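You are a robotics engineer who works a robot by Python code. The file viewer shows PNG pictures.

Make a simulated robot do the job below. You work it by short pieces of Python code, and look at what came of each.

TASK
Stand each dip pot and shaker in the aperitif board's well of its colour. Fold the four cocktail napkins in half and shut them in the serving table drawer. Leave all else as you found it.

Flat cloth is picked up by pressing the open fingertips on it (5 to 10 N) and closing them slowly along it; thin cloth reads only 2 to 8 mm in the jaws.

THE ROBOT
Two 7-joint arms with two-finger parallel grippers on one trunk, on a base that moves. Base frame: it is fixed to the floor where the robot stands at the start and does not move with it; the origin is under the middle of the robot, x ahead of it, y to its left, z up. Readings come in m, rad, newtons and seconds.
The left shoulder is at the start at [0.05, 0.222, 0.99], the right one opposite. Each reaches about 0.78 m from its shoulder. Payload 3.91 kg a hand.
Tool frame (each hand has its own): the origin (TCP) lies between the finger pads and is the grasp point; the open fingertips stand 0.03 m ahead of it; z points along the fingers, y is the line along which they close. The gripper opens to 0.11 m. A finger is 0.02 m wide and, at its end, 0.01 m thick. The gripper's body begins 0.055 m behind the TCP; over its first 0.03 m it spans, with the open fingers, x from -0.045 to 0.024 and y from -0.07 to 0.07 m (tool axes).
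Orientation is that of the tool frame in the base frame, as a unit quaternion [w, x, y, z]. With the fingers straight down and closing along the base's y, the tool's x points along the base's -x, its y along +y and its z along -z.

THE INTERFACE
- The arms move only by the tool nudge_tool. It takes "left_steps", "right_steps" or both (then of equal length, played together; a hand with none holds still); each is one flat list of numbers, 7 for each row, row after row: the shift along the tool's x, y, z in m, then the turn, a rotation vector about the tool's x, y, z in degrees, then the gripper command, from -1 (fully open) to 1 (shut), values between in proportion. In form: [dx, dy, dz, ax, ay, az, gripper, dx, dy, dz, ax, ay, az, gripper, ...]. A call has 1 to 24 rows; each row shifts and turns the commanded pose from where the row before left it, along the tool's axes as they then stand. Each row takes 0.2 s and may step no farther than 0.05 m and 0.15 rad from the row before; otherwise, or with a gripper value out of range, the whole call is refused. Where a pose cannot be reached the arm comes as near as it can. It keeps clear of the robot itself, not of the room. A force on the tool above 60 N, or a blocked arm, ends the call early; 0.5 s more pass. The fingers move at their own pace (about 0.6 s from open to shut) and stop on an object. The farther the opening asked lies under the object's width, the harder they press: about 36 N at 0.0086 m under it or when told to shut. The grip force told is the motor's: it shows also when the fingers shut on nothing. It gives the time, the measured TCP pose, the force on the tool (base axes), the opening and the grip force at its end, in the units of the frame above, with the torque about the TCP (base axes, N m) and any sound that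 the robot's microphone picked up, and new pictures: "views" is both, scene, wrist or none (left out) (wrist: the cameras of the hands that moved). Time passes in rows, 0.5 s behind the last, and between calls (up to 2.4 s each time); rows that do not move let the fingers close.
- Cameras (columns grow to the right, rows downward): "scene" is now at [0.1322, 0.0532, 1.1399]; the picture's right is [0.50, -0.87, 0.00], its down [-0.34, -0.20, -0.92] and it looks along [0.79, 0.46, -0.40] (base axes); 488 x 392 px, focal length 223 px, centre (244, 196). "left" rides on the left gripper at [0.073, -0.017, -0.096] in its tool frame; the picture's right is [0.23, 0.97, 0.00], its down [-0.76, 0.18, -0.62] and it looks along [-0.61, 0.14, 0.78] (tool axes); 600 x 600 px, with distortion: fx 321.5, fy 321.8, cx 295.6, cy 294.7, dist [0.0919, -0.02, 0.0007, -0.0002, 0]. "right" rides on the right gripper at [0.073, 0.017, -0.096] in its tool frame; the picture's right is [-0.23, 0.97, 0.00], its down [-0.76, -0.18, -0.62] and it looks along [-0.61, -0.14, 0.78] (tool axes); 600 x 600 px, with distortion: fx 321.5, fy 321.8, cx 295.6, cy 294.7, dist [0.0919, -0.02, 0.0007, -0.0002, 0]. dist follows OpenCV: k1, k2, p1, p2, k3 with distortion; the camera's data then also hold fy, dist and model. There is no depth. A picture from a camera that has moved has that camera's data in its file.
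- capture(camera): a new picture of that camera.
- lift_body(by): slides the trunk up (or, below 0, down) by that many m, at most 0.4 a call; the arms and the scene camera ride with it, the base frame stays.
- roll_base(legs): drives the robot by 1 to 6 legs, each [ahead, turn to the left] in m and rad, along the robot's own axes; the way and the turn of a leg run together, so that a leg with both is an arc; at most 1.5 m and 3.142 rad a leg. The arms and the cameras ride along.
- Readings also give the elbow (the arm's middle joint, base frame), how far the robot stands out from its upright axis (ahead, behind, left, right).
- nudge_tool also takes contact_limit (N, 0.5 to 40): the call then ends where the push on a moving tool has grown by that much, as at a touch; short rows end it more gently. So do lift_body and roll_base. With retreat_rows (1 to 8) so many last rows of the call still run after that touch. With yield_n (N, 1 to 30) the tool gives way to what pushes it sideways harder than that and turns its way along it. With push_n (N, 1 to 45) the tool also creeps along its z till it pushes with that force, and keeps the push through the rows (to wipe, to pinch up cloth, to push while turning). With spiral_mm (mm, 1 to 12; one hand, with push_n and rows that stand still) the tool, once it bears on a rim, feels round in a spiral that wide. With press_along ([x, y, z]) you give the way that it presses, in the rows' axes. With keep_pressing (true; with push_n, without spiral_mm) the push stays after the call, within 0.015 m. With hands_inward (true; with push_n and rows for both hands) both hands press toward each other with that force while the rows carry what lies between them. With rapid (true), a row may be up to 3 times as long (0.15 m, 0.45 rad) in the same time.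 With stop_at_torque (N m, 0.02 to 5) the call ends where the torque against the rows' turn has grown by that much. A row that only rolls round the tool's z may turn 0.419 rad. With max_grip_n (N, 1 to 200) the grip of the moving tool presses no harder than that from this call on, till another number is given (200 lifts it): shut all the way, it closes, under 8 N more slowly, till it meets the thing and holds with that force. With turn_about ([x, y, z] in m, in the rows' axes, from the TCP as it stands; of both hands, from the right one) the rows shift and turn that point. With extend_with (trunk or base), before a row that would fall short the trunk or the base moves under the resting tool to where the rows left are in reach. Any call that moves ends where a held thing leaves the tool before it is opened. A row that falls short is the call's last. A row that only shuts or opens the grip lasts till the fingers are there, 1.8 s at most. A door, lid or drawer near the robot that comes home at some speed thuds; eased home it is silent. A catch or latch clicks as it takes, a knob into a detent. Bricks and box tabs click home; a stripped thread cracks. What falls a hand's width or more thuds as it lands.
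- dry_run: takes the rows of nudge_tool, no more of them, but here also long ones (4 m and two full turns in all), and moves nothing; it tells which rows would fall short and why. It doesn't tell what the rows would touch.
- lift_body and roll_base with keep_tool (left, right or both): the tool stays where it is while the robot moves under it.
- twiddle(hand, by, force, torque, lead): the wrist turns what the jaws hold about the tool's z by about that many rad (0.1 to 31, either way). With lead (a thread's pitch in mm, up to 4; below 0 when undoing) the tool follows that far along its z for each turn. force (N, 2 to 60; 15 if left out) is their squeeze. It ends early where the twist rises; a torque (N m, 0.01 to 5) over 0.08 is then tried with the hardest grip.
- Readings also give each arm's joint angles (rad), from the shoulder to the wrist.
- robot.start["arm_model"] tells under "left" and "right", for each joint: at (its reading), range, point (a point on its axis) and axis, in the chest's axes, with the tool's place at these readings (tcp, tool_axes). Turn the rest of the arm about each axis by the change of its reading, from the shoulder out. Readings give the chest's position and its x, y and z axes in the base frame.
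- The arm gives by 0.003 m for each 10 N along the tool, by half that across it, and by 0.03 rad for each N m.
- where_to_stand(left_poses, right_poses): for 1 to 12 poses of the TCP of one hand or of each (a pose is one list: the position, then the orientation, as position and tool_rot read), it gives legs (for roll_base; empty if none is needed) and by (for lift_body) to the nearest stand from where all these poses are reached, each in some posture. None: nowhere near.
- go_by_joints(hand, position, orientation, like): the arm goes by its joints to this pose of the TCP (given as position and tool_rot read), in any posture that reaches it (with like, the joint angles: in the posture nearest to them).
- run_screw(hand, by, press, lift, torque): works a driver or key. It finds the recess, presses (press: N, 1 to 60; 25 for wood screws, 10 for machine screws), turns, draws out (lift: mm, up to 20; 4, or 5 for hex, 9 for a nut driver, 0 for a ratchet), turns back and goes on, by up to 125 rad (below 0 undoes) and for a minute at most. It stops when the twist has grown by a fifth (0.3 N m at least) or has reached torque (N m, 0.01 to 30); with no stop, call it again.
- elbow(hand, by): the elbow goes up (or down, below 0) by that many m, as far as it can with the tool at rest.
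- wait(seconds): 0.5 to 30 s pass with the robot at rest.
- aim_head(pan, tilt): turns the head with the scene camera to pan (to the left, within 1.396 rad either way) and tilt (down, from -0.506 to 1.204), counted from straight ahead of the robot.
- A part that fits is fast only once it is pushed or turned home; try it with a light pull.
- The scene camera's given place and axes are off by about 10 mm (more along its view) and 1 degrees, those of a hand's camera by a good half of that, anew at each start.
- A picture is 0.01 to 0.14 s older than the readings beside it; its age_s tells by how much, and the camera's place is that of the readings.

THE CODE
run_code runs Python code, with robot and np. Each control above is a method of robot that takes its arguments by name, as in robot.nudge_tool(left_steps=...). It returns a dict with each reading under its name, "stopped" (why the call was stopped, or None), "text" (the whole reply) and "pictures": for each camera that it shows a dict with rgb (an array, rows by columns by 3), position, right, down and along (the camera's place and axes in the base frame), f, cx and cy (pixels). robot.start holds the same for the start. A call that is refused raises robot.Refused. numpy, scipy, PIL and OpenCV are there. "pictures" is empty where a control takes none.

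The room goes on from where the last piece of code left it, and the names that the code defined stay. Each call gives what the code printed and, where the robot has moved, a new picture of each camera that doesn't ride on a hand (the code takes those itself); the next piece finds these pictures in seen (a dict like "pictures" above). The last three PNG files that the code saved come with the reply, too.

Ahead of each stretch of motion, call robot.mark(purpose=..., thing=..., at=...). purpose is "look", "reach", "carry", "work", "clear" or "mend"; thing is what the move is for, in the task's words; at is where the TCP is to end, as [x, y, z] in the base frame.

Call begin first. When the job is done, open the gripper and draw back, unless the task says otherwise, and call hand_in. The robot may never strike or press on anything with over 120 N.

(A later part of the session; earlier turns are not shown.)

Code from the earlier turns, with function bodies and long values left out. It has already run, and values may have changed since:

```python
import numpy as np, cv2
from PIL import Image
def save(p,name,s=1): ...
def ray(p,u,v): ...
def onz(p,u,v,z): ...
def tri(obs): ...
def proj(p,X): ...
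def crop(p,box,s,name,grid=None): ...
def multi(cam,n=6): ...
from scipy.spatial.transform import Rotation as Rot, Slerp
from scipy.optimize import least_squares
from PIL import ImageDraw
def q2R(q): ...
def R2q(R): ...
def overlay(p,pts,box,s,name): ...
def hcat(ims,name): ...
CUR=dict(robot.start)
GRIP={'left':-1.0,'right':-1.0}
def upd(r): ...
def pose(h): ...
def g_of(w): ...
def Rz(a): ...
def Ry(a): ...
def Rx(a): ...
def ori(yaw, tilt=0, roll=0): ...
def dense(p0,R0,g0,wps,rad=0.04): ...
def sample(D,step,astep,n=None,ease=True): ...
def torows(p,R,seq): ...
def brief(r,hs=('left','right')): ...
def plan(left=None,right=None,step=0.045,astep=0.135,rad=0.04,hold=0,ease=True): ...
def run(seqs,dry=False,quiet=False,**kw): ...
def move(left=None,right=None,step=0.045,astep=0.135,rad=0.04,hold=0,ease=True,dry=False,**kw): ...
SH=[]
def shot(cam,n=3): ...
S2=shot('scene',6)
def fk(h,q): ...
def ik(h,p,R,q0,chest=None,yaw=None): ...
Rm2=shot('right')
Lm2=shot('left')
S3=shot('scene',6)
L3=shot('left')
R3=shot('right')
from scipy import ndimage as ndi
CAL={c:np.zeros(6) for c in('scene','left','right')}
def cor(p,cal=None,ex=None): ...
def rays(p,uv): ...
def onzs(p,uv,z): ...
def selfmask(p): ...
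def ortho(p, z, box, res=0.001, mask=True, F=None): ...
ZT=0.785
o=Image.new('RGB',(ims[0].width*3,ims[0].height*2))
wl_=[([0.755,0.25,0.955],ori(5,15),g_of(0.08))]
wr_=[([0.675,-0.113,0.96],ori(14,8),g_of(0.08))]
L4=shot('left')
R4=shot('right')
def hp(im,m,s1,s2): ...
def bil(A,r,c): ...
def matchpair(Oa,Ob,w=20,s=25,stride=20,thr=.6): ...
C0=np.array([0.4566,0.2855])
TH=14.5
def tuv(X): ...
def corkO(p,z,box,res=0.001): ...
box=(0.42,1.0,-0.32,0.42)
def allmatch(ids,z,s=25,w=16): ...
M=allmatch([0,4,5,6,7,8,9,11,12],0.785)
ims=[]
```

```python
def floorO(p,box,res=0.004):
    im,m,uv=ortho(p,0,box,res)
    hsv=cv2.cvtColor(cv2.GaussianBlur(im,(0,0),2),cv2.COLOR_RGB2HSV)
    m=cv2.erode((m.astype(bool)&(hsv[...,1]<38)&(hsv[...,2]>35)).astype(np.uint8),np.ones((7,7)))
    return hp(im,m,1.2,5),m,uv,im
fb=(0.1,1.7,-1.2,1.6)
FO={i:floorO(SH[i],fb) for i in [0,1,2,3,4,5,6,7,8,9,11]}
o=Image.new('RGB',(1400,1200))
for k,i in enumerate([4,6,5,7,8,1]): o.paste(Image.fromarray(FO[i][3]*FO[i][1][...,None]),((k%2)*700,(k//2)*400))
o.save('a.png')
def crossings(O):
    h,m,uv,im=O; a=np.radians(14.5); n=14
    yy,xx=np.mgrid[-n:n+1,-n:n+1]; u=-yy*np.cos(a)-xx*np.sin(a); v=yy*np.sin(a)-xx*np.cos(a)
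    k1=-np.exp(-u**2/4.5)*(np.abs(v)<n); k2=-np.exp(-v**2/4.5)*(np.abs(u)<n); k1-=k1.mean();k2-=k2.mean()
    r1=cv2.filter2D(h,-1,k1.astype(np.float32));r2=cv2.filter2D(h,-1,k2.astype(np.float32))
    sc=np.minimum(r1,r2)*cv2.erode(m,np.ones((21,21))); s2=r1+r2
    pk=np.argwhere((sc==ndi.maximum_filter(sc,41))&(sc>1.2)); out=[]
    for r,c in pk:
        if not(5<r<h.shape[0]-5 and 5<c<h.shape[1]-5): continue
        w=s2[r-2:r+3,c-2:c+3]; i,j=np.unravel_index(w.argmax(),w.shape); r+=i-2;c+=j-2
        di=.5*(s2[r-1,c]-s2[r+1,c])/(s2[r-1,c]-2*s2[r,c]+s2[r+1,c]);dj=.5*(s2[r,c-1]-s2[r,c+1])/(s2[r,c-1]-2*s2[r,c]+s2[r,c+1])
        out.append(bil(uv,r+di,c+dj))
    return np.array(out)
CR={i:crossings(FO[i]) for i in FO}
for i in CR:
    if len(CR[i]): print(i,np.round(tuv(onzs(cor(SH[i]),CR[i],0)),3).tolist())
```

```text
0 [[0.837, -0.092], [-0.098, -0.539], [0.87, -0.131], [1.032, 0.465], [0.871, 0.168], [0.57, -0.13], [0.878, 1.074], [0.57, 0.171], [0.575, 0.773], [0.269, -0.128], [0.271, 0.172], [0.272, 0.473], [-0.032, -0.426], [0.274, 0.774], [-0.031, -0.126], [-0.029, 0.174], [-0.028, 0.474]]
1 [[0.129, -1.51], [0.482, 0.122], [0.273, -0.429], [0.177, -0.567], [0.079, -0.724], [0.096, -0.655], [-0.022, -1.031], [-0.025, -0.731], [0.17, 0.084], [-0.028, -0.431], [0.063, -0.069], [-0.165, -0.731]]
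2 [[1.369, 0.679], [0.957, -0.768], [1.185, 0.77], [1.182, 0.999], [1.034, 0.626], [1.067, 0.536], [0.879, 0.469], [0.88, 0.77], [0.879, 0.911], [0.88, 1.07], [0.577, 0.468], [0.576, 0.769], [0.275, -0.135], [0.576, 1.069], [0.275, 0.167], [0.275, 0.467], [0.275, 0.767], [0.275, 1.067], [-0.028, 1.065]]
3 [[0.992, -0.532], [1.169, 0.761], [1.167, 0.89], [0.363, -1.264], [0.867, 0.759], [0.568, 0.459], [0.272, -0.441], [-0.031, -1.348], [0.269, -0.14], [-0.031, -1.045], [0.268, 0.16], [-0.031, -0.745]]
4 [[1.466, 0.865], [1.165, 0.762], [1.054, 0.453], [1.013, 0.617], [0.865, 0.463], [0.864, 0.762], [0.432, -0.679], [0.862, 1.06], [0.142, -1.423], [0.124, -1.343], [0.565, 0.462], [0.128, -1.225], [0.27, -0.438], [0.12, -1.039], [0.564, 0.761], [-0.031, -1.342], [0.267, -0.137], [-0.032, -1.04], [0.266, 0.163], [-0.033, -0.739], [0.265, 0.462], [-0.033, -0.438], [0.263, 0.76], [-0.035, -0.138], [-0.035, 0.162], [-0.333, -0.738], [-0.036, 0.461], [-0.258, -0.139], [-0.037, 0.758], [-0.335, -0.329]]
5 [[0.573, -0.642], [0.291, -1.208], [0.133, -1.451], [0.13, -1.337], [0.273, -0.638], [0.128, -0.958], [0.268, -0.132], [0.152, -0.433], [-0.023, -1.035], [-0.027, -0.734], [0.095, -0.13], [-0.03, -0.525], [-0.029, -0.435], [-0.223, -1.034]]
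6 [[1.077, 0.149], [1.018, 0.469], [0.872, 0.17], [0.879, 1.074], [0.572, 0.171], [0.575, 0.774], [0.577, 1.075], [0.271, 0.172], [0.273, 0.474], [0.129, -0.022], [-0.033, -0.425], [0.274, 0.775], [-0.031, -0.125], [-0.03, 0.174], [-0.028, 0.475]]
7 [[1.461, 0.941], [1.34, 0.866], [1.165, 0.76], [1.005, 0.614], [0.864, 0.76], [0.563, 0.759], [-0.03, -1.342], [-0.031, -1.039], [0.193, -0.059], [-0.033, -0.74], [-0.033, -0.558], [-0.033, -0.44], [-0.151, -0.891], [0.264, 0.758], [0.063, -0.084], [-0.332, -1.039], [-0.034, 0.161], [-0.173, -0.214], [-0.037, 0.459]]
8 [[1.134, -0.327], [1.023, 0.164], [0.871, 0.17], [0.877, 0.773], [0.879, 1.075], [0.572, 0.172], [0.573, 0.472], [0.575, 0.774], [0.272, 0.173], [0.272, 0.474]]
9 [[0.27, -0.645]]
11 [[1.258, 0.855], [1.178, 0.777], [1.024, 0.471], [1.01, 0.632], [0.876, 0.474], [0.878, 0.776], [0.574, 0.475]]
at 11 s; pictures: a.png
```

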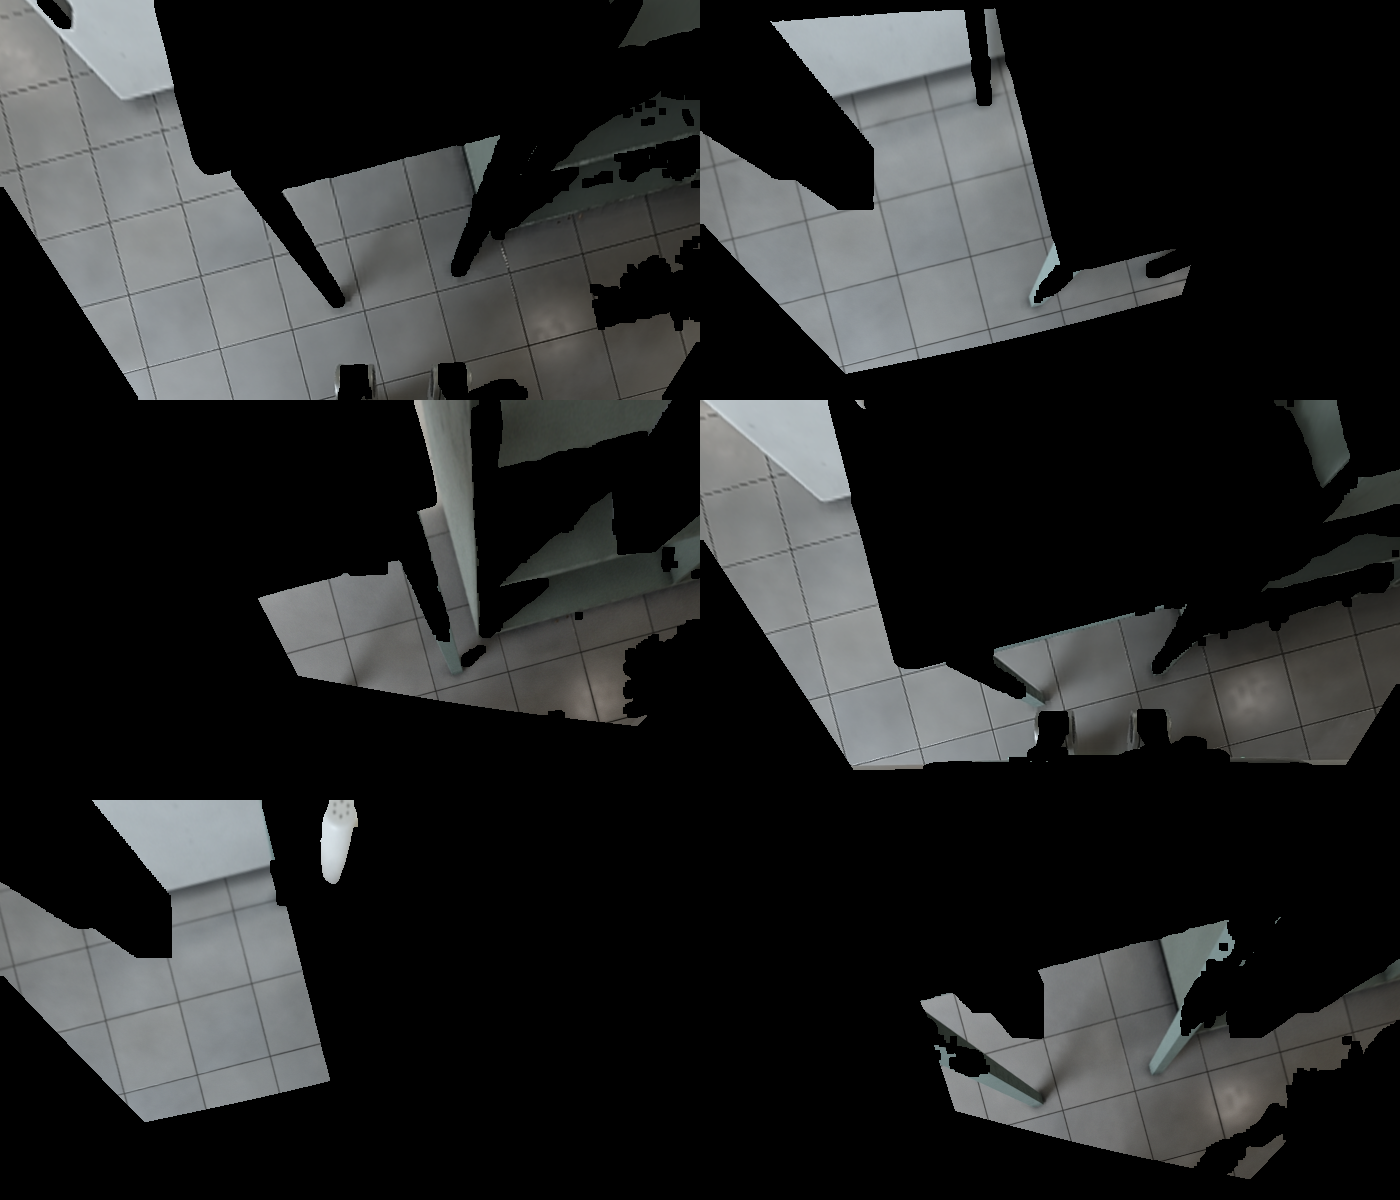

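```python
FL=[]
for i in CR:
    if len(CR[i])==0: continue
    t=tuv(onzs(cor(SH[i]),CR[i],0)); k=np.round((t-[-0.03,-0.133])/0.3); e=np.abs(t-[-0.03,-0.133]-k*.3).max(1)
    ok=(e<0.016)&(k[:,0]<=3)
    FL.append((i,CR[i][ok],k[ok]))
FING=[(0,-1,1,170,212),(0,-1,-1,170.7,250.5),(0,1,1,415.5,264.3),(0,1,-1,398.3,296),(11,-1,1,209,220.3),(11,-1,-1,206.5,258),(11,1,1,384.7,258.5),(11,1,-1,370,291),
      (1,-1,1,186,252.5),(1,-1,-1,203,283.5),(1,1,1,429,199.8),(1,1,-1,428,240.5),(12,-1,1,217.7,247),(12,-1,-1,232,279),(12,1,1,390.5,208.7),(12,1,-1,392.3,248.5)]
PTS=[]  # lists of (view,u,v) of one 3D point
def solve(M,FL,FING,PTS=(),z0=0.78,verbose=True):
    ids=sorted(set([a for a,_,_ in M]+[b for _,b,_ in M]+[i for i,_,_ in FL]+[o[0] for P_ in PTS for o in P_]))
    ix={i:k for k,i in enumerate(ids)}; n0=18+1+4+3
    def cams(x):
        cal={'scene':x[0:6],'left':x[6:12],'right':x[12:18]}
        return cal,{i:cor(SH[i],cal,x[n0+6*ix[i]:n0+6*ix[i]+6]) for i in ids}
    def f(x):
        cal,Cs=cams(x); z=x[18]; r=[]
        for a,b,m in M:
            d=(onzs(Cs[a],m[:,:2],z)-onzs(Cs[b],m[:,2:],z))[:,:2]; r.append(d.ravel()/0.0004/max(1,np.sqrt(len(m)/15)))
        for i,uv,k in FL:
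            if len(k)==0: continue
            G=(k*x[22])@Rz(x[21])[:2,:2].T+x[19:21]; r.append((proj(Cs[i],np.c_[G,np.zeros(len(G))])-uv).ravel()/0.35)
        for i,sy,sx,u,v in FING:
            p=SH[i];h=p['cam'];T=np.array(p['st'][h+'_position']);R=q2R(p['st'][h+'_tool_rot'])
            X=T+R@np.array([sx*x[23],sy*(p['st'][h+'_opening']/2+x[24]),x[25]]); r.append((proj(cor(p,cal),X)[0]-[u,v])/0.7)
        for P_ in PTS:
            X,_=tri([(Cs[i],u,v) for i,u,v in P_])
            for i,u,v in P_: r.append((proj(Cs[i],X)[0]-[u,v])/0.6)
        r.append(x[0:6]/([.01]*3+[.017]*3)); r.append(x[6:18]/(([.005]*3+[.01]*3)*2))
        r.append([(x[23]-.0095)/.001,x[24]/.0007,(x[25]-.03)/.0007])
        r.append(x[n0:]/np.tile([.0006]*3+[.0012]*3,len(ids)))
        return np.concatenate(r)
    g0=C0+Rz(TH)[:2,:2]@[-0.03,-0.133]
    x0=np.r_[CAL['scene'],CAL['left'],CAL['right'],z0,g0,TH,0.3,.0095,0,.03,np.zeros(6*len(ids))]
    s=least_squares(f,x0,loss='soft_l1',x_scale='jac',max_nfev=40); x=s.x
    sd=np.sqrt(np.diag(np.linalg.inv(s.jac.T@s.jac)))
    if verbose:
        print('rms',np.sqrt(np.mean(s.fun**2)),len(s.fun))
        for k,c in enumerate(('scene','left','right')): print(c,x[6*k:6*k+3]*1000,np.degrees(x[6*k+3:6*k+6]),'sd',np.round(sd[6*k:6*k+3]*1000,2))
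        print('ZT',x[18],sd[18],'grid',x[19:23],'finger',x[23:26])
    return x,cams(x)
x,(cal,Cs)=solve(M,FL,FING); CAL.update(cal); ZT=x[18]
M=allmatch([0,4,5,6,7,8,9,11,12],ZT,s=8)
x,(cal,Cs)=solve(M,FL,FING); CAL.update(cal); ZT=x[18]
print(np.round(x[26:].reshape(-1,6)*1000,1))
```

```text
rms 0.6172748624606261 1041
scene [-4.3224 -2.3255 -4.8166] [-0.2676 -0.0146  0.243 ] sd [0.68 0.71 1.3 ]
left [-0.2383 -2.7212 -4.647 ] [ 0.0536 -0.0272 -0.2498] sd [0.2  0.44 1.07]
right [-4.1196  3.2933 -6.2778] [ 0.4699 -0.2435  0.4463] sd [0.24 0.5  1.11]
ZT 0.7985735836439756 0.0009715143119939739 grid [ 0.4536  0.1504 14.4     0.3009] finger [0.0096 0.0004 0.0299]
4 6 9 [0.4 0.3] [0.1 0.1]
4 7 139 [ 0.2 -0.3] [0.4 0.3]
4 8 16 [1.3 0.3] [0.5 0.3]
4 9 3 [ 0.2 -0.7] [0.1 0.3]
4 11 15 [1.3 0.1] [0.6 0.3]
4 12 32 [ 0.9 -0.6] [0.4 0.3]
6 7 6 [-0.3 -0.7] [0.1 0.1]
6 8 9 [0.1 0.1] [0. 0.]
7 8 23 [0.6 0.5] [0.1 0.1]
7 9 3 [ 0.1 -0.1] [0.  0.1]
7 11 23 [0.8 0.3] [0.2 0.4]
7 12 45 [ 0.6 -0.1] [0.9 0.6]
8 11 11 [ 0.2 -0. ] [0. 0.]
rms 0.5607106772561999 981
scene [-3.9521 -2.292  -5.2854] [-0.2649 -0.0323  0.2298] sd [0.75 0.75 1.34]
left [-0.2915 -2.6651 -5.0029] [ 0.0585 -0.0115 -0.25  ] sd [0.21 0.44 1.1 ]
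right [-4.0427  3.3296 -6.61  ] [ 0.4616 -0.2657  0.4217] sd [0.25 0.51 1.13]
ZT 0.7988047896887907 0.0010255940816112823 grid [ 0.4533  0.1502 14.4163  0.301 ] finger [0.0096 0.0005 0.0299]
[[-0.2 -0.2  0.4 -0.2  0.1 -0.3]
 [ 0.   0.1 -0.   0.3  0.  -0.2]
 [ 0.  -0.1 -0.1 -0.9  0.1 -0.3]
 [ 0.2  0.  -0.4  0.4  0.   0.4]
 [-0.1 -0.2  0.3  0.2 -0.4 -0.1]
 [-0.   0.2  0.   1.4  0.1 -0.5]
 [-0.2 -0.1  0.2 -0.4  0.1  0.2]
 [ 0.1  0.3  0.3  0.  -0.1 -0.1]
 [-0.1 -0.3  0.   0.2  0.1 -0. ]
 [ 0.3  0.   0.1  0.1 -0.3 -0.2]
 [-0.1 -0.  -0.4  0.2 -0.1 -0. ]
 [ 0.1  0.2 -0.1 -0.4  0.   0.2]]
at 11 s; pictures: none, as the robot has not moved
```

```python
def samp(im,uv): return np.stack([ndi.map_coordinates(im[...,k].astype(float),[uv[...,1],uv[...,0]],order=1,mode='nearest') for k in range(3)],-1)
def circ(c,r,n=72,a=None):
    a=np.linspace(0,2*np.pi,n,endpoint=False) if a is None else a
    return np.stack([c[0]+r*np.cos(a),c[1]+r*np.sin(a),np.full(len(a),c[2])],1)
V={k:cor(v) for k,v in dict(S2=S2,S3=S3,L3=L3,L4=L4,R3=R3,R4=R4,L2=Lm2).items()}
print('pink well',tri([(V['S3'],756/3-.33,530/3-.33),(V['R4'],682/1.5,196/1.5),(V['S2'],248.1,118)]))
print('yellow well',tri([(V['S3'],646/3-.33,479/3-.33),(V['R4'],817/1.5,300/1.5)]))
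print('white top',tri([(V['L3'],324/1.5-.17,484/1.5-.17),(V['L4'],385,252.8)]))
print('purple top',tri([(V['R3'],756/1.5-.17,217/1.5-.17),(V['R4'],194/1.5-.17,194/1.5-.17)]))
print('green top',tri([(V['S3'],889/3-.33,498/3-.33),(V['R4'],462/1.5,240/1.5)]))
print('yellow top',tri([(V['S3'],459/3-.33,412/3-.33),(V['L4'],421/1.5,252/1.5)]))
print('counter',tri([(V['S3'],1203/3,488/3),(V['R3'],573/1.5,258/1.5),(V['S2'],1085/3,293/3)]))
def orthoimg(p,z,box,res,marks=(),circles=()):
    im=Image.fromarray(ortho(p,z,box,res,mask=False)[0]);d=ImageDraw.Draw(im)
    f=lambda x,y:((box[3]-y)/res,(box[1]-x)/res)
    st=0.05
    for x_ in np.arange(np.ceil(box[0]/st)*st,box[1],st):
        a=f(x_,box[3]); d.line([a,(8,a[1])],fill=(255,255,0)); d.text((10,a[1]-5),'%.2f'%x_,fill=(255,255,0))
    for y_ in np.arange(np.ceil(box[2]/st)*st,box[3],st):
        a=f(box[1],y_); d.line([a,(a[0],8)],fill=(255,255,0)); d.text((a[0]-10,10),'%.2f'%y_,fill=(255,255,0))
    for m in marks:
        a=f(m[0],m[1]); d.ellipse([a[0]-2,a[1]-2,a[0]+2,a[1]+2],fill=(255,0,0))
    for c,r in circles:
        for q in circ(c,r,36): d.point(f(q[0],q[1]),fill=(0,255,255))
    return im
bb=(0.52,0.86,-0.1,0.17)
hcat([orthoimg(p,0.826,bb,0.0005) for p in(S3,R4,L4)],'a.png')
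```

```text
pink well (array([ 0.6674, -0.0078,  0.8243]), [np.float64(0.0004275086026078152), np.float64(0.0001548747408572088), np.float64(0.0005378734349740555)])
yellow well (array([0.7193, 0.0795, 0.825 ]), [np.float64(0.0002524819921189069), np.float64(0.0002524819921188557)])
white top (array([0.7974, 0.3241, 0.8649]), [np.float64(7.744799670793585e-05), np.float64(7.744799670785914e-05)])
purple top (array([ 0.6524, -0.202 ,  0.8645]), [np.float64(0.00041150892885791446), np.float64(0.0004115089288579604)])
green top (array([ 0.6737, -0.1053,  0.8518]), [np.float64(0.0010616565340548338), np.float64(0.001061656534054754)])
yellow top (array([0.7741, 0.2377, 0.8455]), [np.float64(0.0014654025723251053), np.float64(0.00146540257232525)])
counter (array([ 0.6309, -0.2833,  0.9076]), [np.float64(0.0009027548432556169), np.float64(0.0006257892226465097), np.float64(0.0008760265544749646)])
at 11 s; pictures: a.png
```

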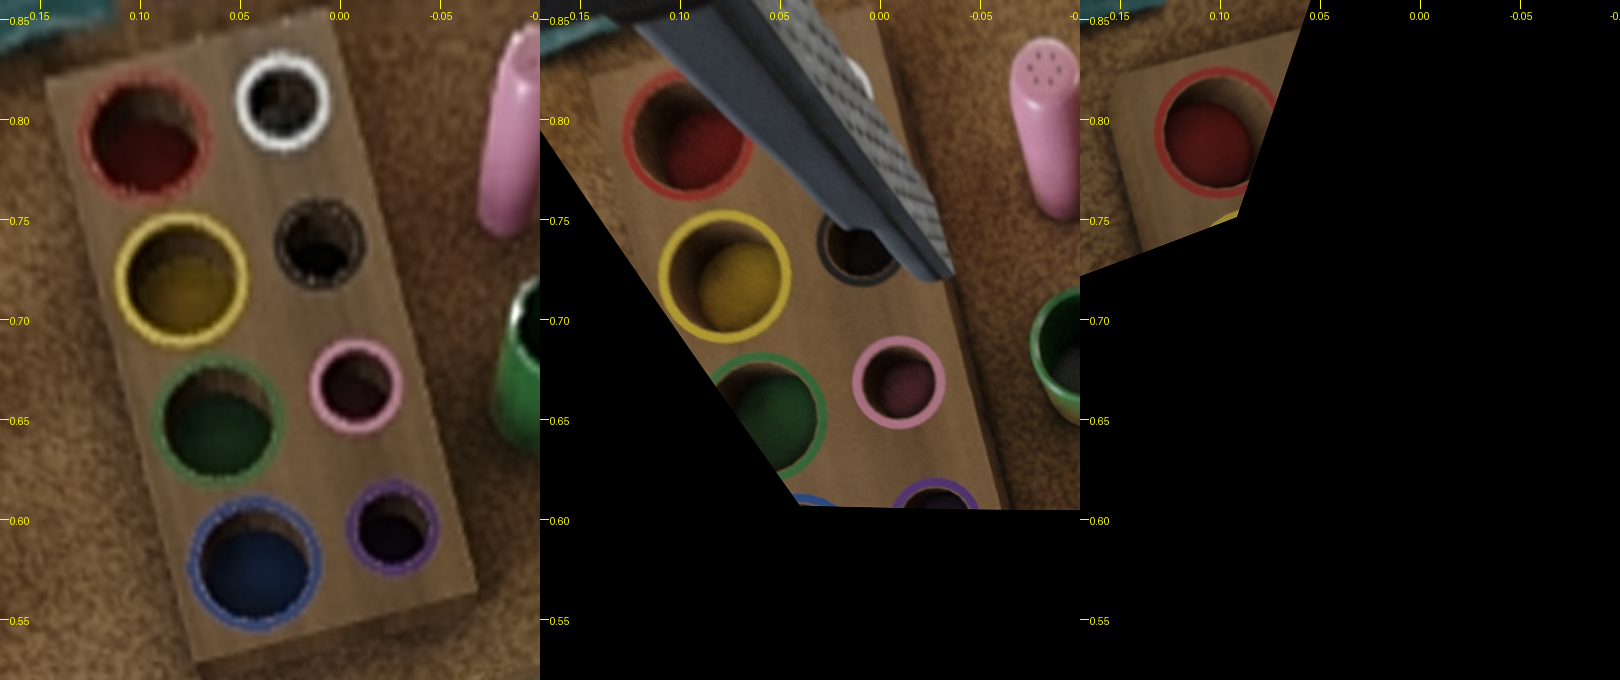

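```python
def edgepts(p,c,r,rng=0.003,n=72,arc=None,minc=12):
    q=cor(p); a=np.linspace(0,2*np.pi,n,endpoint=False)
    if arc is not None:
        a0=np.arctan2(c[1]-q['position'][1],c[0]-q['position'][0]); a=a0+np.radians(np.linspace(arc[0],arc[1],n))
    ds=np.linspace(-rng,rng,41); UV=np.stack([proj(q,circ(c,r+d,a=a)) for d in ds],1)
    m=selfmask(p);H,W=m.shape
    ins=(UV[...,0]>1)&(UV[...,0]<W-2)&(UV[...,1]>1)&(UV[...,1]<H-2)
    ok=ins.all(1)&m[np.clip(UV[...,1],0,H-1).astype(int),np.clip(UV[...,0],0,W-1).astype(int)].all(1)
    I=samp(p['rgb'],UV); G=np.linalg.norm(ndi.gaussian_filter1d(I,2.5,axis=1,order=1,mode='nearest'),axis=2)
    k=G.argmax(1); ok&=(k>2)&(k<38)&(G.max(1)*20>minc)
    return UV[np.arange(n),k][ok]
def fitcirc(views,c,r,fixz=False,fixr=False,rng=0.003,arc=None,it=3):
    c=np.array(c,float)
    for k in range(it):
        E=[(cor(p),edgepts(p,c,r,rng if k==0 else min(rng,0.002),arc=arc)) for p in views]; E=[(q,e) for q,e in E if len(e)>10]
        def f(x):
            o=[(np.linalg.norm(onzs(q,e,x[2])[:,:2]-x[:2],axis=1)-x[3])/(0.0008 if q['cam']=='scene' else .0004) for q,e in E]
            return np.concatenate(o+[[(x[2]-c[2])/(1e-5 if fixz else .01),(x[3]-r)/(1e-5 if fixr else .01)]])
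        s=least_squares(f,np.r_[c,r],loss='cauchy',x_scale=0.001); c=s.x[:3];r=s.x[3]
    return c,r,[len(e) for _,e in E],round(float(np.median(np.abs(s.fun))),2)
W0={'red':(.7925,.0975),'yellow':(.72,.079),'green':(.649,.0605),'blue':(.578,.042),'white':(.809,.0285),'black':(.738,.01),'pink':(.667,-.008),'purple':(.596,-.0265)}
POTS=('red','yellow','green','blue');WELL={}
for k,v in W0.items():
    o=fitcirc([S3,S2,R4,L4],[*v,.825],.033 if k in POTS else .023,rng=.002); o2=fitcirc([S3],[*v,.825],.033 if k in POTS else .023,rng=.002,fixz=True); print(k,o,o2[:2]); WELL[k]=o[0]
IT={}
for k,(u,v) in {'red':(352,683),'blue':(416,541),'yellow':(459,412),'green':(889,498)}.items():
    c=onz(V['S3'],u/3-.33,v/3-.33,0.849); o=fitcirc([S3,R4,L4,L3,Lm2],c,.0245,arc=(-100,100),rng=.0025); print('pot',k,c,o); IT[k]=o[0]
for k,(u,v) in {'white':(355,377),'pink':(855,387),'black':(967,386),'purple':(1039,508)}.items():
    IT[k]=onz(V['S3'],u/3-.33,v/3-.33,0.865); print(k,IT[k])
print(onz(V['R4'],487/1.5-.17,446/1.5-.17,.865))
bb=(0.48,0.84,-0.26,0.37)
a=orthoimg(S3,0.849,bb,0.0005,circles=[(IT[k],.0245) for k in POTS]);a.save('a.png')
a=orthoimg(S3,0.865,bb,0.0005,circles=[(IT[k],.012) for k in IT if k not in POTS]);a.save('b.png')
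hcat([orthoimg(p,0.849,(IT[k][0]-.05,IT[k][0]+.05,IT[k][1]-.05,IT[k][1]+.05),0.0002,circles=[(IT[k],.0245)]) for p,k in((L4,'yellow'),(R4,'green'),(L3,'blue'))],'c.png')
```

```text
red (array([0.7896, 0.0959, 0.827 ]), np.float64(0.03050789271729278), [63, 53, 35, 48], 1.08) (array([0.7906, 0.096 , 0.825 ]), np.float64(0.03104167414135566))
yellow (array([0.7237, 0.0805, 0.8229]), np.float64(0.033603172312942915), [72, 72, 67], 0.53) (array([0.7214, 0.0797, 0.825 ]), np.float64(0.033346714304104665))
green (array([0.6507, 0.0587, 0.8236]), np.float64(0.030537163491119863), [61, 50, 42], 0.46) (array([0.6504, 0.0614, 0.825 ]), np.float64(0.03338397040556308))
blue (array([0.5807, 0.0433, 0.8223]), np.float64(0.033308354790625196), [72, 62], 0.57) (array([0.5791, 0.043 , 0.825 ]), np.float64(0.03324374360349706))
white (array([0.8137, 0.0292, 0.8224]), np.float64(0.024006059519610934), [72, 72], 0.7) (array([0.8106, 0.0288, 0.825 ]), np.float64(0.023701251309025017))
black (array([0.7412, 0.0105, 0.8232]), np.float64(0.02302377854322598), [72, 72, 24], 0.62) (array([0.7391, 0.0102, 0.825 ]), np.float64(0.023187420481473705))
pink (array([ 0.6702, -0.0076,  0.8226]), np.float64(0.023627179896088174), [72, 72, 72], 0.46) (array([ 0.6679, -0.008 ,  0.825 ]), np.float64(0.02331940009518586))
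purple (array([ 0.5935, -0.0258,  0.8301]), np.float64(0.022955500162831294), [72, 53, 20], 0.73) (array([ 0.5967, -0.0261,  0.825 ]), np.float64(0.02337869094587397))
pot red [0.5234 0.239  0.849 ] (array([0.5212, 0.2351, 0.857 ]), np.float64(0.022602782312101267), [72, 17], 0.38)
pot blue [0.6346 0.2316 0.849 ] (array([0.6374, 0.2325, 0.8516]), np.float64(0.023272731529809517), [72, 66], 0.91)
pot yellow [0.7714 0.2348 0.849 ] (array([0.7771, 0.2369, 0.8447]), np.float64(0.02551927847814769), [71, 72], 0.79)
pot green [ 0.6773 -0.1055  0.849 ] (array([ 0.6796, -0.1061,  0.8454]), np.float64(0.023356947186884348), [72, 72], 0.27)
white [0.7953 0.3211 0.865 ]
pink [ 0.7841 -0.0886  0.865 ]
black [ 0.7857 -0.1793  0.865 ]
purple [ 0.6533 -0.2035  0.865 ]
[ 0.7821 -0.0885  0.865 ]
at 11 s; pictures: a.png, b.png, c.png
```

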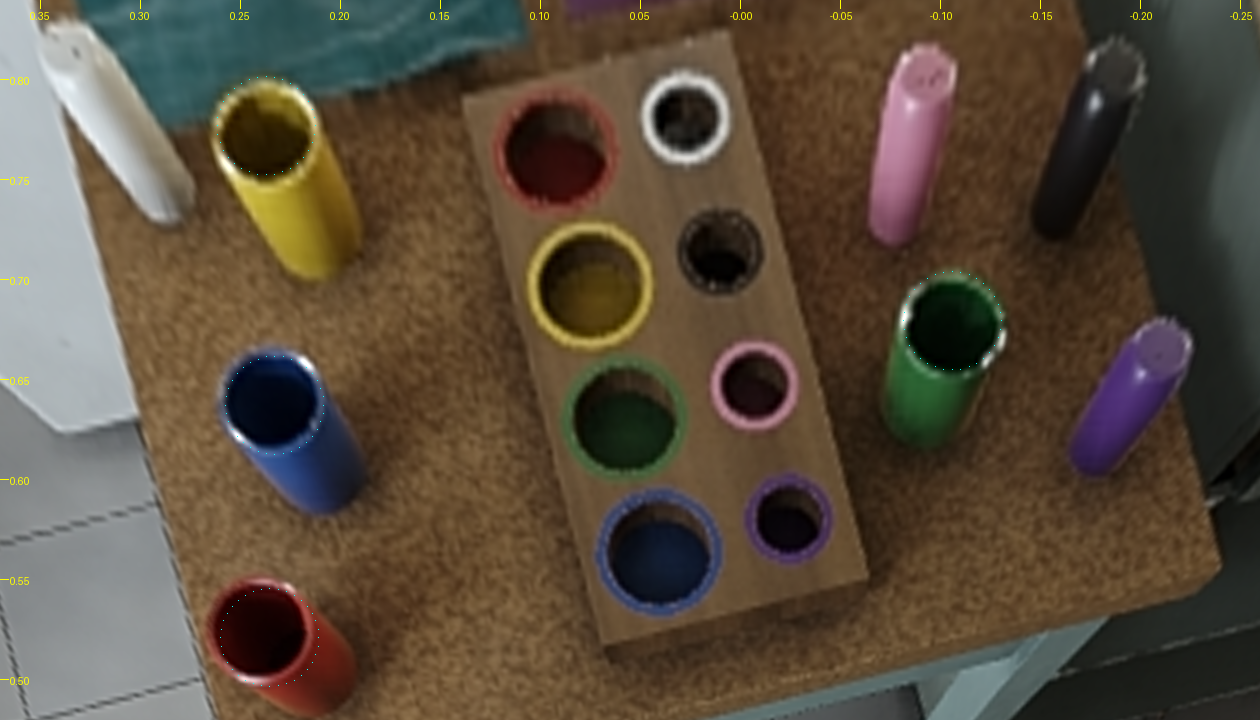

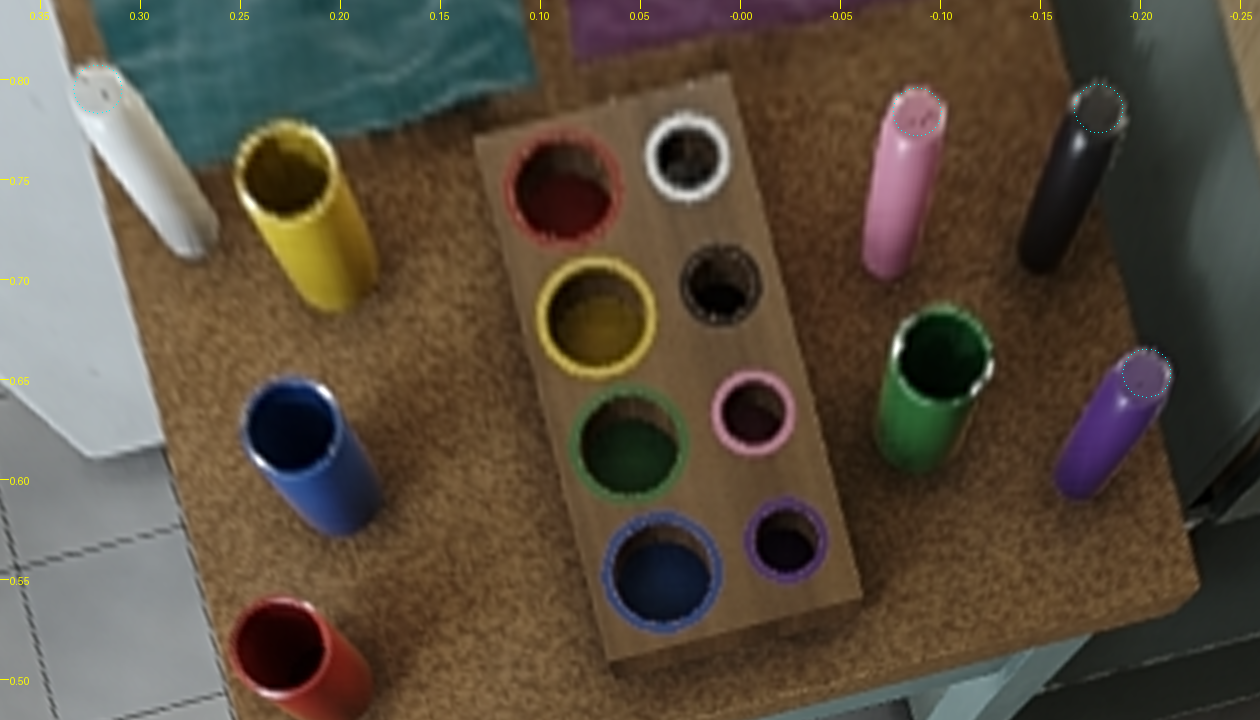

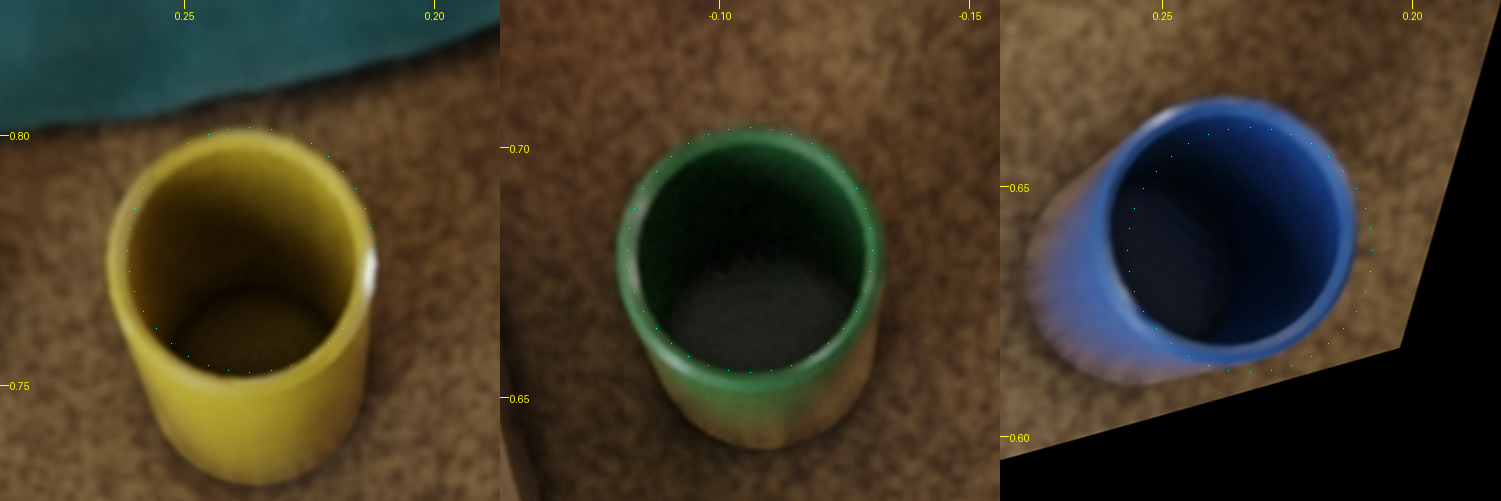

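```python
g0={'red':(.526,.2415),'blue':(.640,.2345),'yellow':(.776,.238),'green':(.679,-.1062)}
for k,v in g0.items():
    o=fitcirc([S3,S2,R4,L4,L3],[*v,.846],.0228,rng=.0025); o2=fitcirc([S3,R4,L4,L3],[*v,.8455],.0228,rng=.0025,fixz=True);o3=fitcirc([S3],[*v,.8455],.0228,rng=.0025,fixz=True); print(k,o,o2,o3[0]); IT[k]=o2[0]
for k,v in W0.items():
    o=fitcirc([S3,R4,L4],[v[0]+.003,v[1]+.001,.8228],.0335 if k in POTS else .0235,rng=.0016,fixz=True,fixr=True); print(k,o); WELL[k]=o[0]
ks=list(W0); A=np.array([[1,3-i%4,i//4] for i in range(8)],float); Y=np.array([WELL[k][:2] for k in ks])
co=np.linalg.lstsq(A,Y,rcond=None)[0]; print(co,(A@co-Y)*1000)
hcat([orthoimg(p,0.8228,(WELL[k][0]-.04,WELL[k][0]+.04,WELL[k][1]-.04,WELL[k][1]+.04),0.0002,circles=[(WELL[k],r_)]) for p,k,r_ in((L4,'red',.028),(R4,'yellow',.028),(R4,'green',.028),(R4,'pink',.018))],'a.png')
hcat([orthoimg(p,ZT,(IT[k][0]-.04,IT[k][0]+.04,IT[k][1]-.04,IT[k][1]+.04),0.0002,circles=[(IT[k],r_)]) for p,k,r_ in((L4,'yellow',.026),(R4,'green',.026),(R4,'purple',.015),(L4,'white',.015))],'b.png')
```

```text
red (array([0.5262, 0.2419, 0.8468]), np.float64(0.023187816598554137), [72, 72], 0.5) (array([0.5269, 0.2426, 0.8455]), np.float64(0.023375239262572498), [72], 0.4) [0.5269 0.2426 0.8455]
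blue (array([0.642 , 0.2364, 0.8463]), np.float64(0.02321635921941709), [72, 72, 72], 0.45) (array([0.6422, 0.2361, 0.8455]), np.float64(0.023335343906817185), [72, 72], 0.28) [0.6428 0.2368 0.8455]
yellow (array([0.7766, 0.2391, 0.8455]), np.float64(0.02324748154974011), [72, 72, 72], 0.55) (array([0.7767, 0.2391, 0.8455]), np.float64(0.023293297122701933), [72, 72], 0.27) [0.7764 0.2392 0.8455]
green (array([ 0.6791, -0.1061,  0.8464]), np.float64(0.023179883762580136), [72, 69, 72], 0.51) (array([ 0.6796, -0.1061,  0.8455]), np.float64(0.023331033648813518), [72, 72], 0.26) [ 0.6796 -0.1067  0.8455]
red (array([0.7958, 0.0986, 0.8228]), np.float64(0.03349286723338785), [27, 33, 51], 0.78)
yellow (array([0.7239, 0.0806, 0.8228]), np.float64(0.033511714672918254), [72, 69], 0.59)
green (array([0.652 , 0.0621, 0.8228]), np.float64(0.03349502383078979), [18, 41], 0.41)
blue (array([0.5804, 0.0433, 0.8228]), np.float64(0.03349799339223968), [72], 0.41)
white (array([0.8132, 0.0289, 0.8228]), np.float64(0.023504295053386436), [72], 0.7)
black (array([0.7418, 0.0105, 0.8228]), np.float64(0.0234938670566179), [72, 24], 0.51)
pink (array([ 0.6701, -0.0077,  0.8228]), np.float64(0.02351199469150821), [72, 72], 0.39)
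purple (array([ 0.5984, -0.0262,  0.8228]), np.float64(0.02350135499137833), [68, 27], 0.31)
[[ 0.5804  0.0436]
 [ 0.0717  0.0184]
 [ 0.0179 -0.0698]] [[-0.2263  0.1409]
 [ 0.0144 -0.2593]
 [ 0.1713 -0.1706]
 [ 0.0407  0.2891]
 [ 0.2332  0.0721]
 [-0.0565  0.0956]
 [-0.108  -0.1409]
 [-0.0688 -0.0268]]
at 11 s; pictures: a.png, b.png
```

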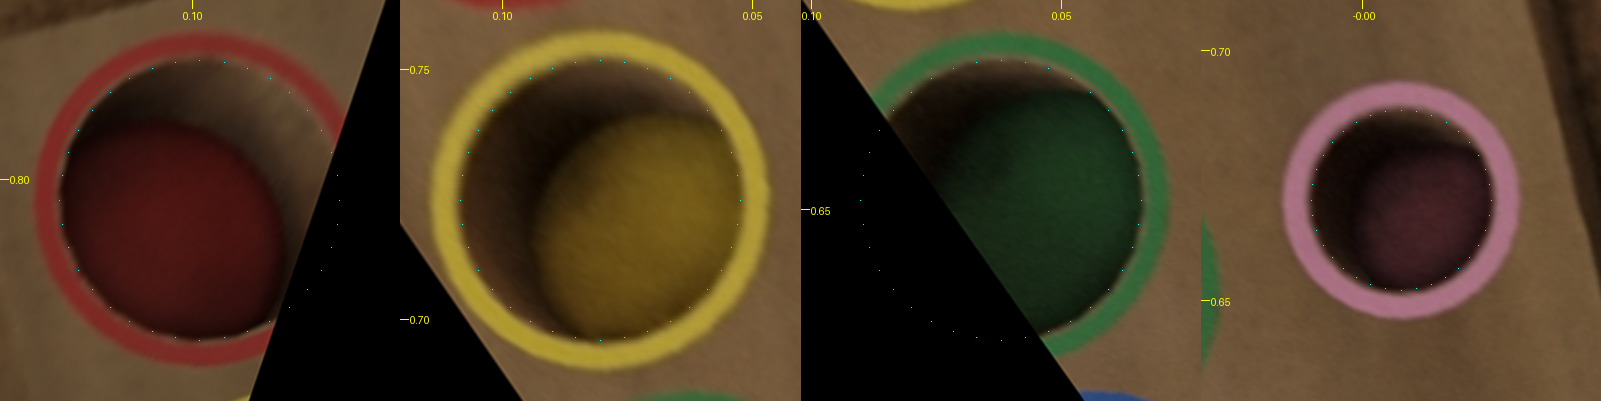

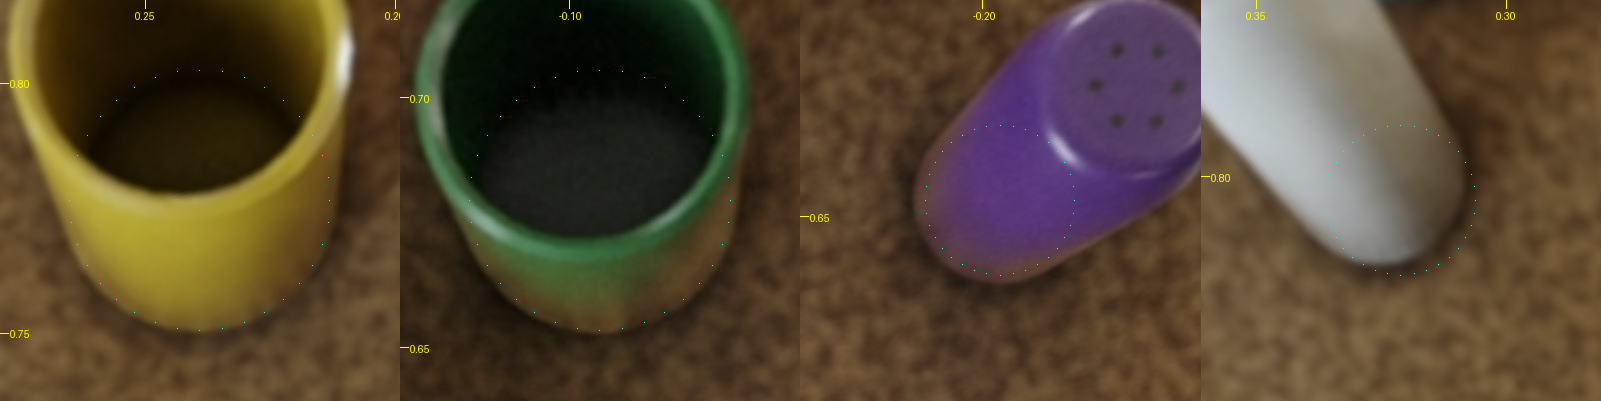

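```python
for i,k in enumerate(ks): WELL[k]=np.r_[(A@co)[i],0.8228]
IT['white']=np.array([.7974,.3241,.865]);IT['purple']=np.array([.6524,-.202,.865]);IT['pink']=np.array([.7825,-.0885,.865])
def tcp_for(xy,z,R,off=0.02): return np.r_[xy[:2],z]-R[:,2]*off
def grip(left=None,right=None,n=1,**kw):
    a={}
    for h,w in(('left',left),('right',right)):
        if w is not None: GRIP[h]=g_of(w); a[h+'_steps']=[0,0,0,0,0,0,GRIP[h]]*n
    r=upd(robot.nudge_tool(**a,**kw)); brief(r,[k[:-6] for k in a]); return r
up=lambda d: np.array([0,0,d])
OR={'left':ori(5,15),'right':ori(14,8)}
gl=tcp_for(IT['yellow'],0.836,OR['left']);gr=tcp_for(IT['green'],0.836,OR['right'])
robot.mark(purpose='reach',thing='yellow dip pot (left hand) and green dip pot (right hand)',at=gl.tolist())
r=move(left=[(gl+up(.045),OR['left']),(gl,OR['left'])],right=[(gr+up(.045),OR['right']),(gr,OR['right'])],step=0.03,rad=0.02)
r=grip(left=0.046,right=0.046)
L5=shot('left');R5=shot('right')
def inhand(p,k,z,r_=.0233):
    o=fitcirc([p],np.r_[k[:2],z],r_,rng=.002,fixz=True); return o
print(inhand(L5,IT['yellow'],.8458),IT['yellow']);print(inhand(R5,IT['green'],.8458),IT['green'])
hcat([Image.fromarray(L5['rgb']),Image.fromarray(R5['rgb'])],'a.png')
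```

```text
t 11.9 stopped: None
  left [0.7704, 0.2395, 0.8873] F [0.6, -2.3, 2.4] open 0.079 gf 0.1 elbow [0.504, 0.377, 1.199] q [-1.161, 2.56, 0.778, 1.489, 1.778, -0.892, 0.859]
  right [0.6767, -0.1069, 0.8666] F [0.5, -0.9, 0.0] open 0.079 gf 0.1 elbow [0.521, -0.372, 1.059] q [1.363, 0.604, -1.489, 1.773, -1.854, 1.482, -2.211]
  > left hand out of reach, approached as far as the arm can: row 4 (row 4: joint 1, 2 at its end (1 is at the shoulder); short by 0.021 m and 0.0 rad)
  > left joints allow a turn about the tool's z of: [3.84, -2.094]
  > right joints allow a turn about the tool's z of: [5.411, -0.698]
   left 5 rows; err mm [-1.1  0.9 32. ] deg 0.4
   right 5 rows; err mm [-0.2 -0.1 10.8] deg 0.29
t 12.6 stopped: None
  left [0.7704, 0.2396, 0.8873] F [0.7, -2.2, 2.4] open 0.0461 gf 0.1 elbow [0.504, 0.377, 1.199] q [-1.161, 2.56, 0.778, 1.489, 1.778, -0.892, 0.859]
  right [0.6767, -0.1067, 0.8668] F [0.5, -0.5, 0.0] open 0.053 gf 28.6 elbow [0.521, -0.372, 1.059] q [1.365, 0.604, -1.489, 1.773, -1.854, 1.482, -2.211]
  > left joints allow a turn about the tool's z of: [3.84, -2.094]
  > right joints allow a turn about the tool's z of: [5.411, -0.698]
(array([0.7768, 0.2392, 0.8458]), np.float64(0.023458695746990527), [57], 0.18) [0.7767 0.2391 0.8455]
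(array([ 0.6799, -0.106 ,  0.8458]), np.float64(0.023558960311853967), [51], 0.25) [ 0.6796 -0.1061  0.8455]
at 13 s; pictures: scene, a.png
```

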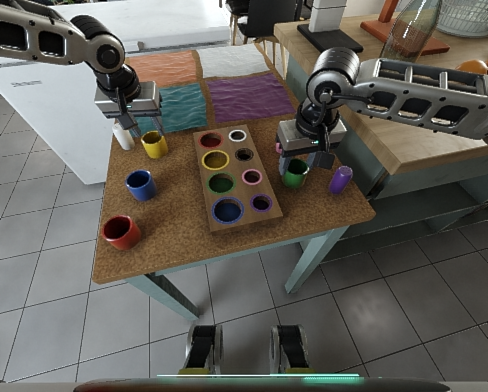

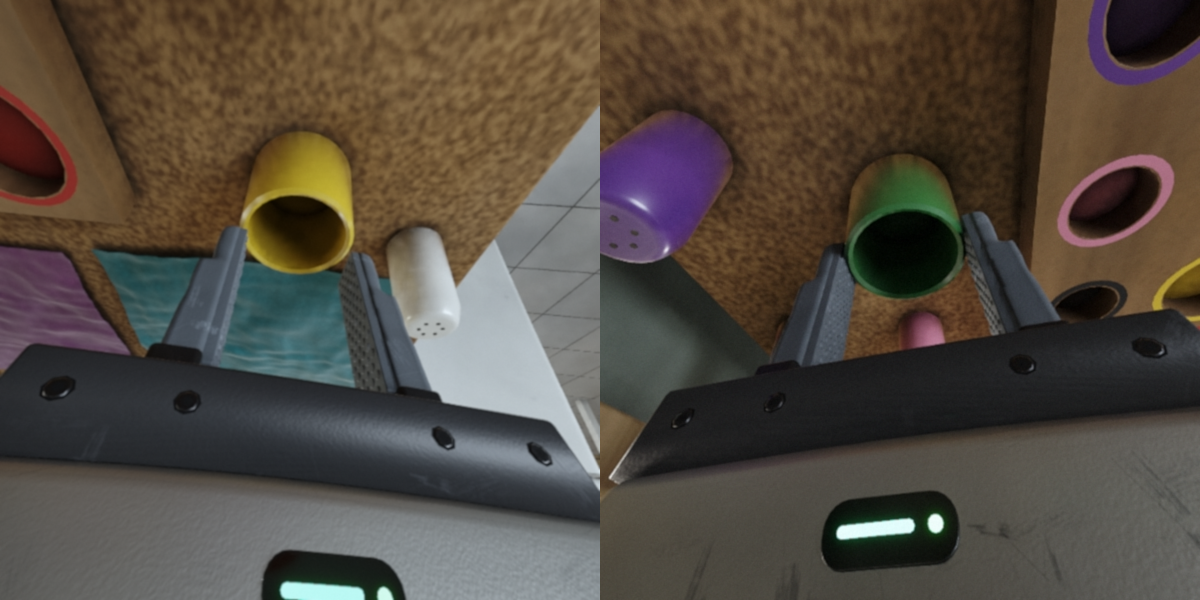

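```python
qL=np.array(CUR['left_joint angles'])
print(CUR['left_position'],CUR['right_position'],CUR['left_opening'],CUR['right_opening'],GRIP)
pa=np.array([0.70,0.33,1.0]);Ra=ori(5,15)
qa,e1,e2,_=ik('left',pa,Ra,qL); print('start',qa,e1,e2)
pb=np.array([0.75,0.24,0.99])
for like in ([1.5,.6,-1.5,1.6,1.7,-1.5,1.0],[1.5,.6,-1.5,1.6,-1.5,1.5,-2.0],[1.5,.6,1.5,1.6,1.7,-1.5,1.0],[1.5,.6,1.5,1.6,-1.5,1.5,-2.0],[1.9,.6,-2.3,1.6,1.8,-0.9,.8]):
    qb,e1,e2,pts=ik('left',pb,Ra,np.array(like)); print('end',qb,round(e1,4),round(e2,4),pts[3])
    if e1<.003:
        for s in np.linspace(0,1,7):
            p,R,pts=fk('left',qa+(qb-qa)*s); print('    ',p+CUR['chest position'],R[:,2],pts[3]+CUR['chest position'])
rr=robot.dry_run(left_steps=[float(x) for row in torows(*pose('left'),[(tcp_for(WELL['yellow'],.84,OR['left']),OR['left'],0)]) for x in row]); print(rr['text'])
```

```text
[0.7704, 0.2396, 0.8873] [0.6767, -0.1067, 0.8668] 0.0461 0.053 {'left': 0.1636363636363637, 'right': 0.1636363636363637}
start [-0.7693  2.1849  0.7385  1.7476  1.8064 -1.1734  0.6925] 1.2724871705894627e-05 1.2454831069387409e-05
end [ 1.6781  0.7913 -1.5167  1.5765  1.4482 -1.5302  0.8616] 0.0 0.0 [0.4847 0.423  1.1347]
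     [0.703  0.3256 1.    ] [ 0.258   0.0202 -0.9659] [0.404  0.4584 1.2305]
     [0.664  0.4537 1.0178] [ 0.296   0.0866 -0.9513] [0.3255 0.4965 1.2129]
     [0.6281 0.5036 0.9804] [ 0.2916  0.0009 -0.9565] [0.2844 0.5173 1.1546]
     [0.6362 0.474  0.928 ] [ 0.2702 -0.1555 -0.9502] [0.2972 0.5189 1.0889]
     [0.6783 0.3918 0.9077] [ 0.2215 -0.2611 -0.9395] [0.3559 0.5016 1.0521]
     [0.722  0.2993 0.9321] [ 0.1878 -0.2131 -0.9588] [0.4317 0.4676 1.0672]
     [0.7522 0.2351 0.99  ] [ 0.258   0.0202 -0.9659] [0.4885 0.4205 1.1347]
end [ 1.6714  0.7912 -1.5067  1.5772 -1.6982  1.5356 -2.2802] 0.0 0.0 [0.4849 0.423  1.1334]
     [0.703  0.3256 1.    ] [ 0.258   0.0202 -0.9659] [0.404  0.4584 1.2305]
     [0.7597 0.4784 1.0921] [ 0.7993  0.2175 -0.5602] [0.3256 0.4965 1.2129]
     [0.7602 0.5263 1.1416] [ 0.9866  0.1218 -0.1089] [0.2845 0.5172 1.1546]
     [0.7653 0.447  1.1269] [ 0.9501 -0.2971  0.0952] [0.2972 0.5189 1.0889]
     [0.7575 0.2966 1.0706] [ 0.6394 -0.7643 -0.083 ] [0.3557 0.5016 1.0518]
     [0.7335 0.2004 0.9945] [ 0.2488 -0.7356 -0.63  ] [0.4315 0.4676 1.0664]
     [0.7522 0.2351 0.99  ] [ 0.258   0.0202 -0.9659] [0.4887 0.4205 1.1334]
end [ 1.1614  0.5923 -0.7165  1.5765  0.9687 -1.9571  0.6988] 0.0 0.0001 [0.5023 0.3808 1.0223]
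     [0.703  0.3256 1.    ] [ 0.258   0.0202 -0.9659] [0.404  0.4584 1.2305]
     [0.6664 0.4551 1.0212] [ 0.2929  0.1258 -0.9478] [0.3302 0.4994 1.2018]
     [0.6257 0.5182 0.9899] [ 0.2655  0.1033 -0.9586] [0.2894 0.5191 1.1367]
     [0.622  0.5099 0.9362] [ 0.2269 -0.0002 -0.9739] [0.2966 0.5156 1.0608]
     [0.6596 0.444  0.9046] [ 0.1906 -0.0958 -0.977 ] [0.3492 0.4892 1.0037]
     [0.7135 0.3445 0.9226] [ 0.1814 -0.1001 -0.9783] [0.4285 0.442  0.9883]
     [0.7522 0.2352 0.99  ] [ 0.2581  0.0201 -0.9659] [0.5058 0.3781 1.0223]
end [ 1.1617  0.5928 -0.7172  1.5772 -2.172   1.9571 -2.4419] 0.0 0.0001 [0.5023 0.3809 1.0224]
     [0.703  0.3256 1.    ] [ 0.258   0.0202 -0.9659] [0.404  0.4584 1.2305]
     [0.7762 0.4606 1.1127] [ 0.8711  0.1553 -0.466 ] [0.3302 0.4994 1.2018]
     [0.7648 0.4945 1.1846] [ 0.9976 -0.0206  0.0666] [0.2894 0.5191 1.1368]
     [0.7432 0.4221 1.1585] [ 0.865  -0.4618  0.1964] [0.2965 0.5156 1.0609]
     [0.7308 0.3075 1.0648] [ 0.5653 -0.814  -0.1338] [0.3492 0.4892 1.0038]
     [0.7312 0.2371 0.9765] [ 0.2748 -0.6648 -0.6947] [0.4284 0.4421 0.9884]
     [0.7522 0.2352 0.99  ] [ 0.2581  0.0201 -0.9659] [0.5057 0.3783 1.0224]
end [ 2.1786  0.6649 -2.2644  1.5766  1.8541 -1.1271  0.8283] 0.0 0.0 [0.4703 0.3967 1.2384]
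     [0.703  0.3256 1.    ] [ 0.258   0.0202 -0.9659] [0.404  0.4584 1.2305]
     [0.6579 0.4576 1.0055] [ 0.308   0.0167 -0.9512] [0.3152 0.4997 1.2096]
     [0.6311 0.4805 0.9484] [ 0.332  -0.1705 -0.9277] [0.2797 0.5194 1.1399]
     [0.6579 0.4043 0.8966] [ 0.3014 -0.3989 -0.866 ] [0.3144 0.5154 1.0756]
     [0.6986 0.2902 0.894 ] [ 0.1958 -0.4961 -0.8459] [0.3927 0.4897 1.0665]
     [0.7245 0.2166 0.9248] [ 0.1396 -0.3519 -0.9256] [0.462  0.4474 1.1287]
     [0.7522 0.2351 0.99  ] [ 0.258   0.0202 -0.9659] [0.4739 0.3944 1.2384]
left hand would fall short: row 1 (row 1: joint 1, 2 at its end (1 is at the shoulder); short by 0.165 m and 0.0 rad; another posture of the arm reaches the last pose; with extend_with the robot looks for a place from which the rows are in reach)
at 13 s; pictures: scene
```

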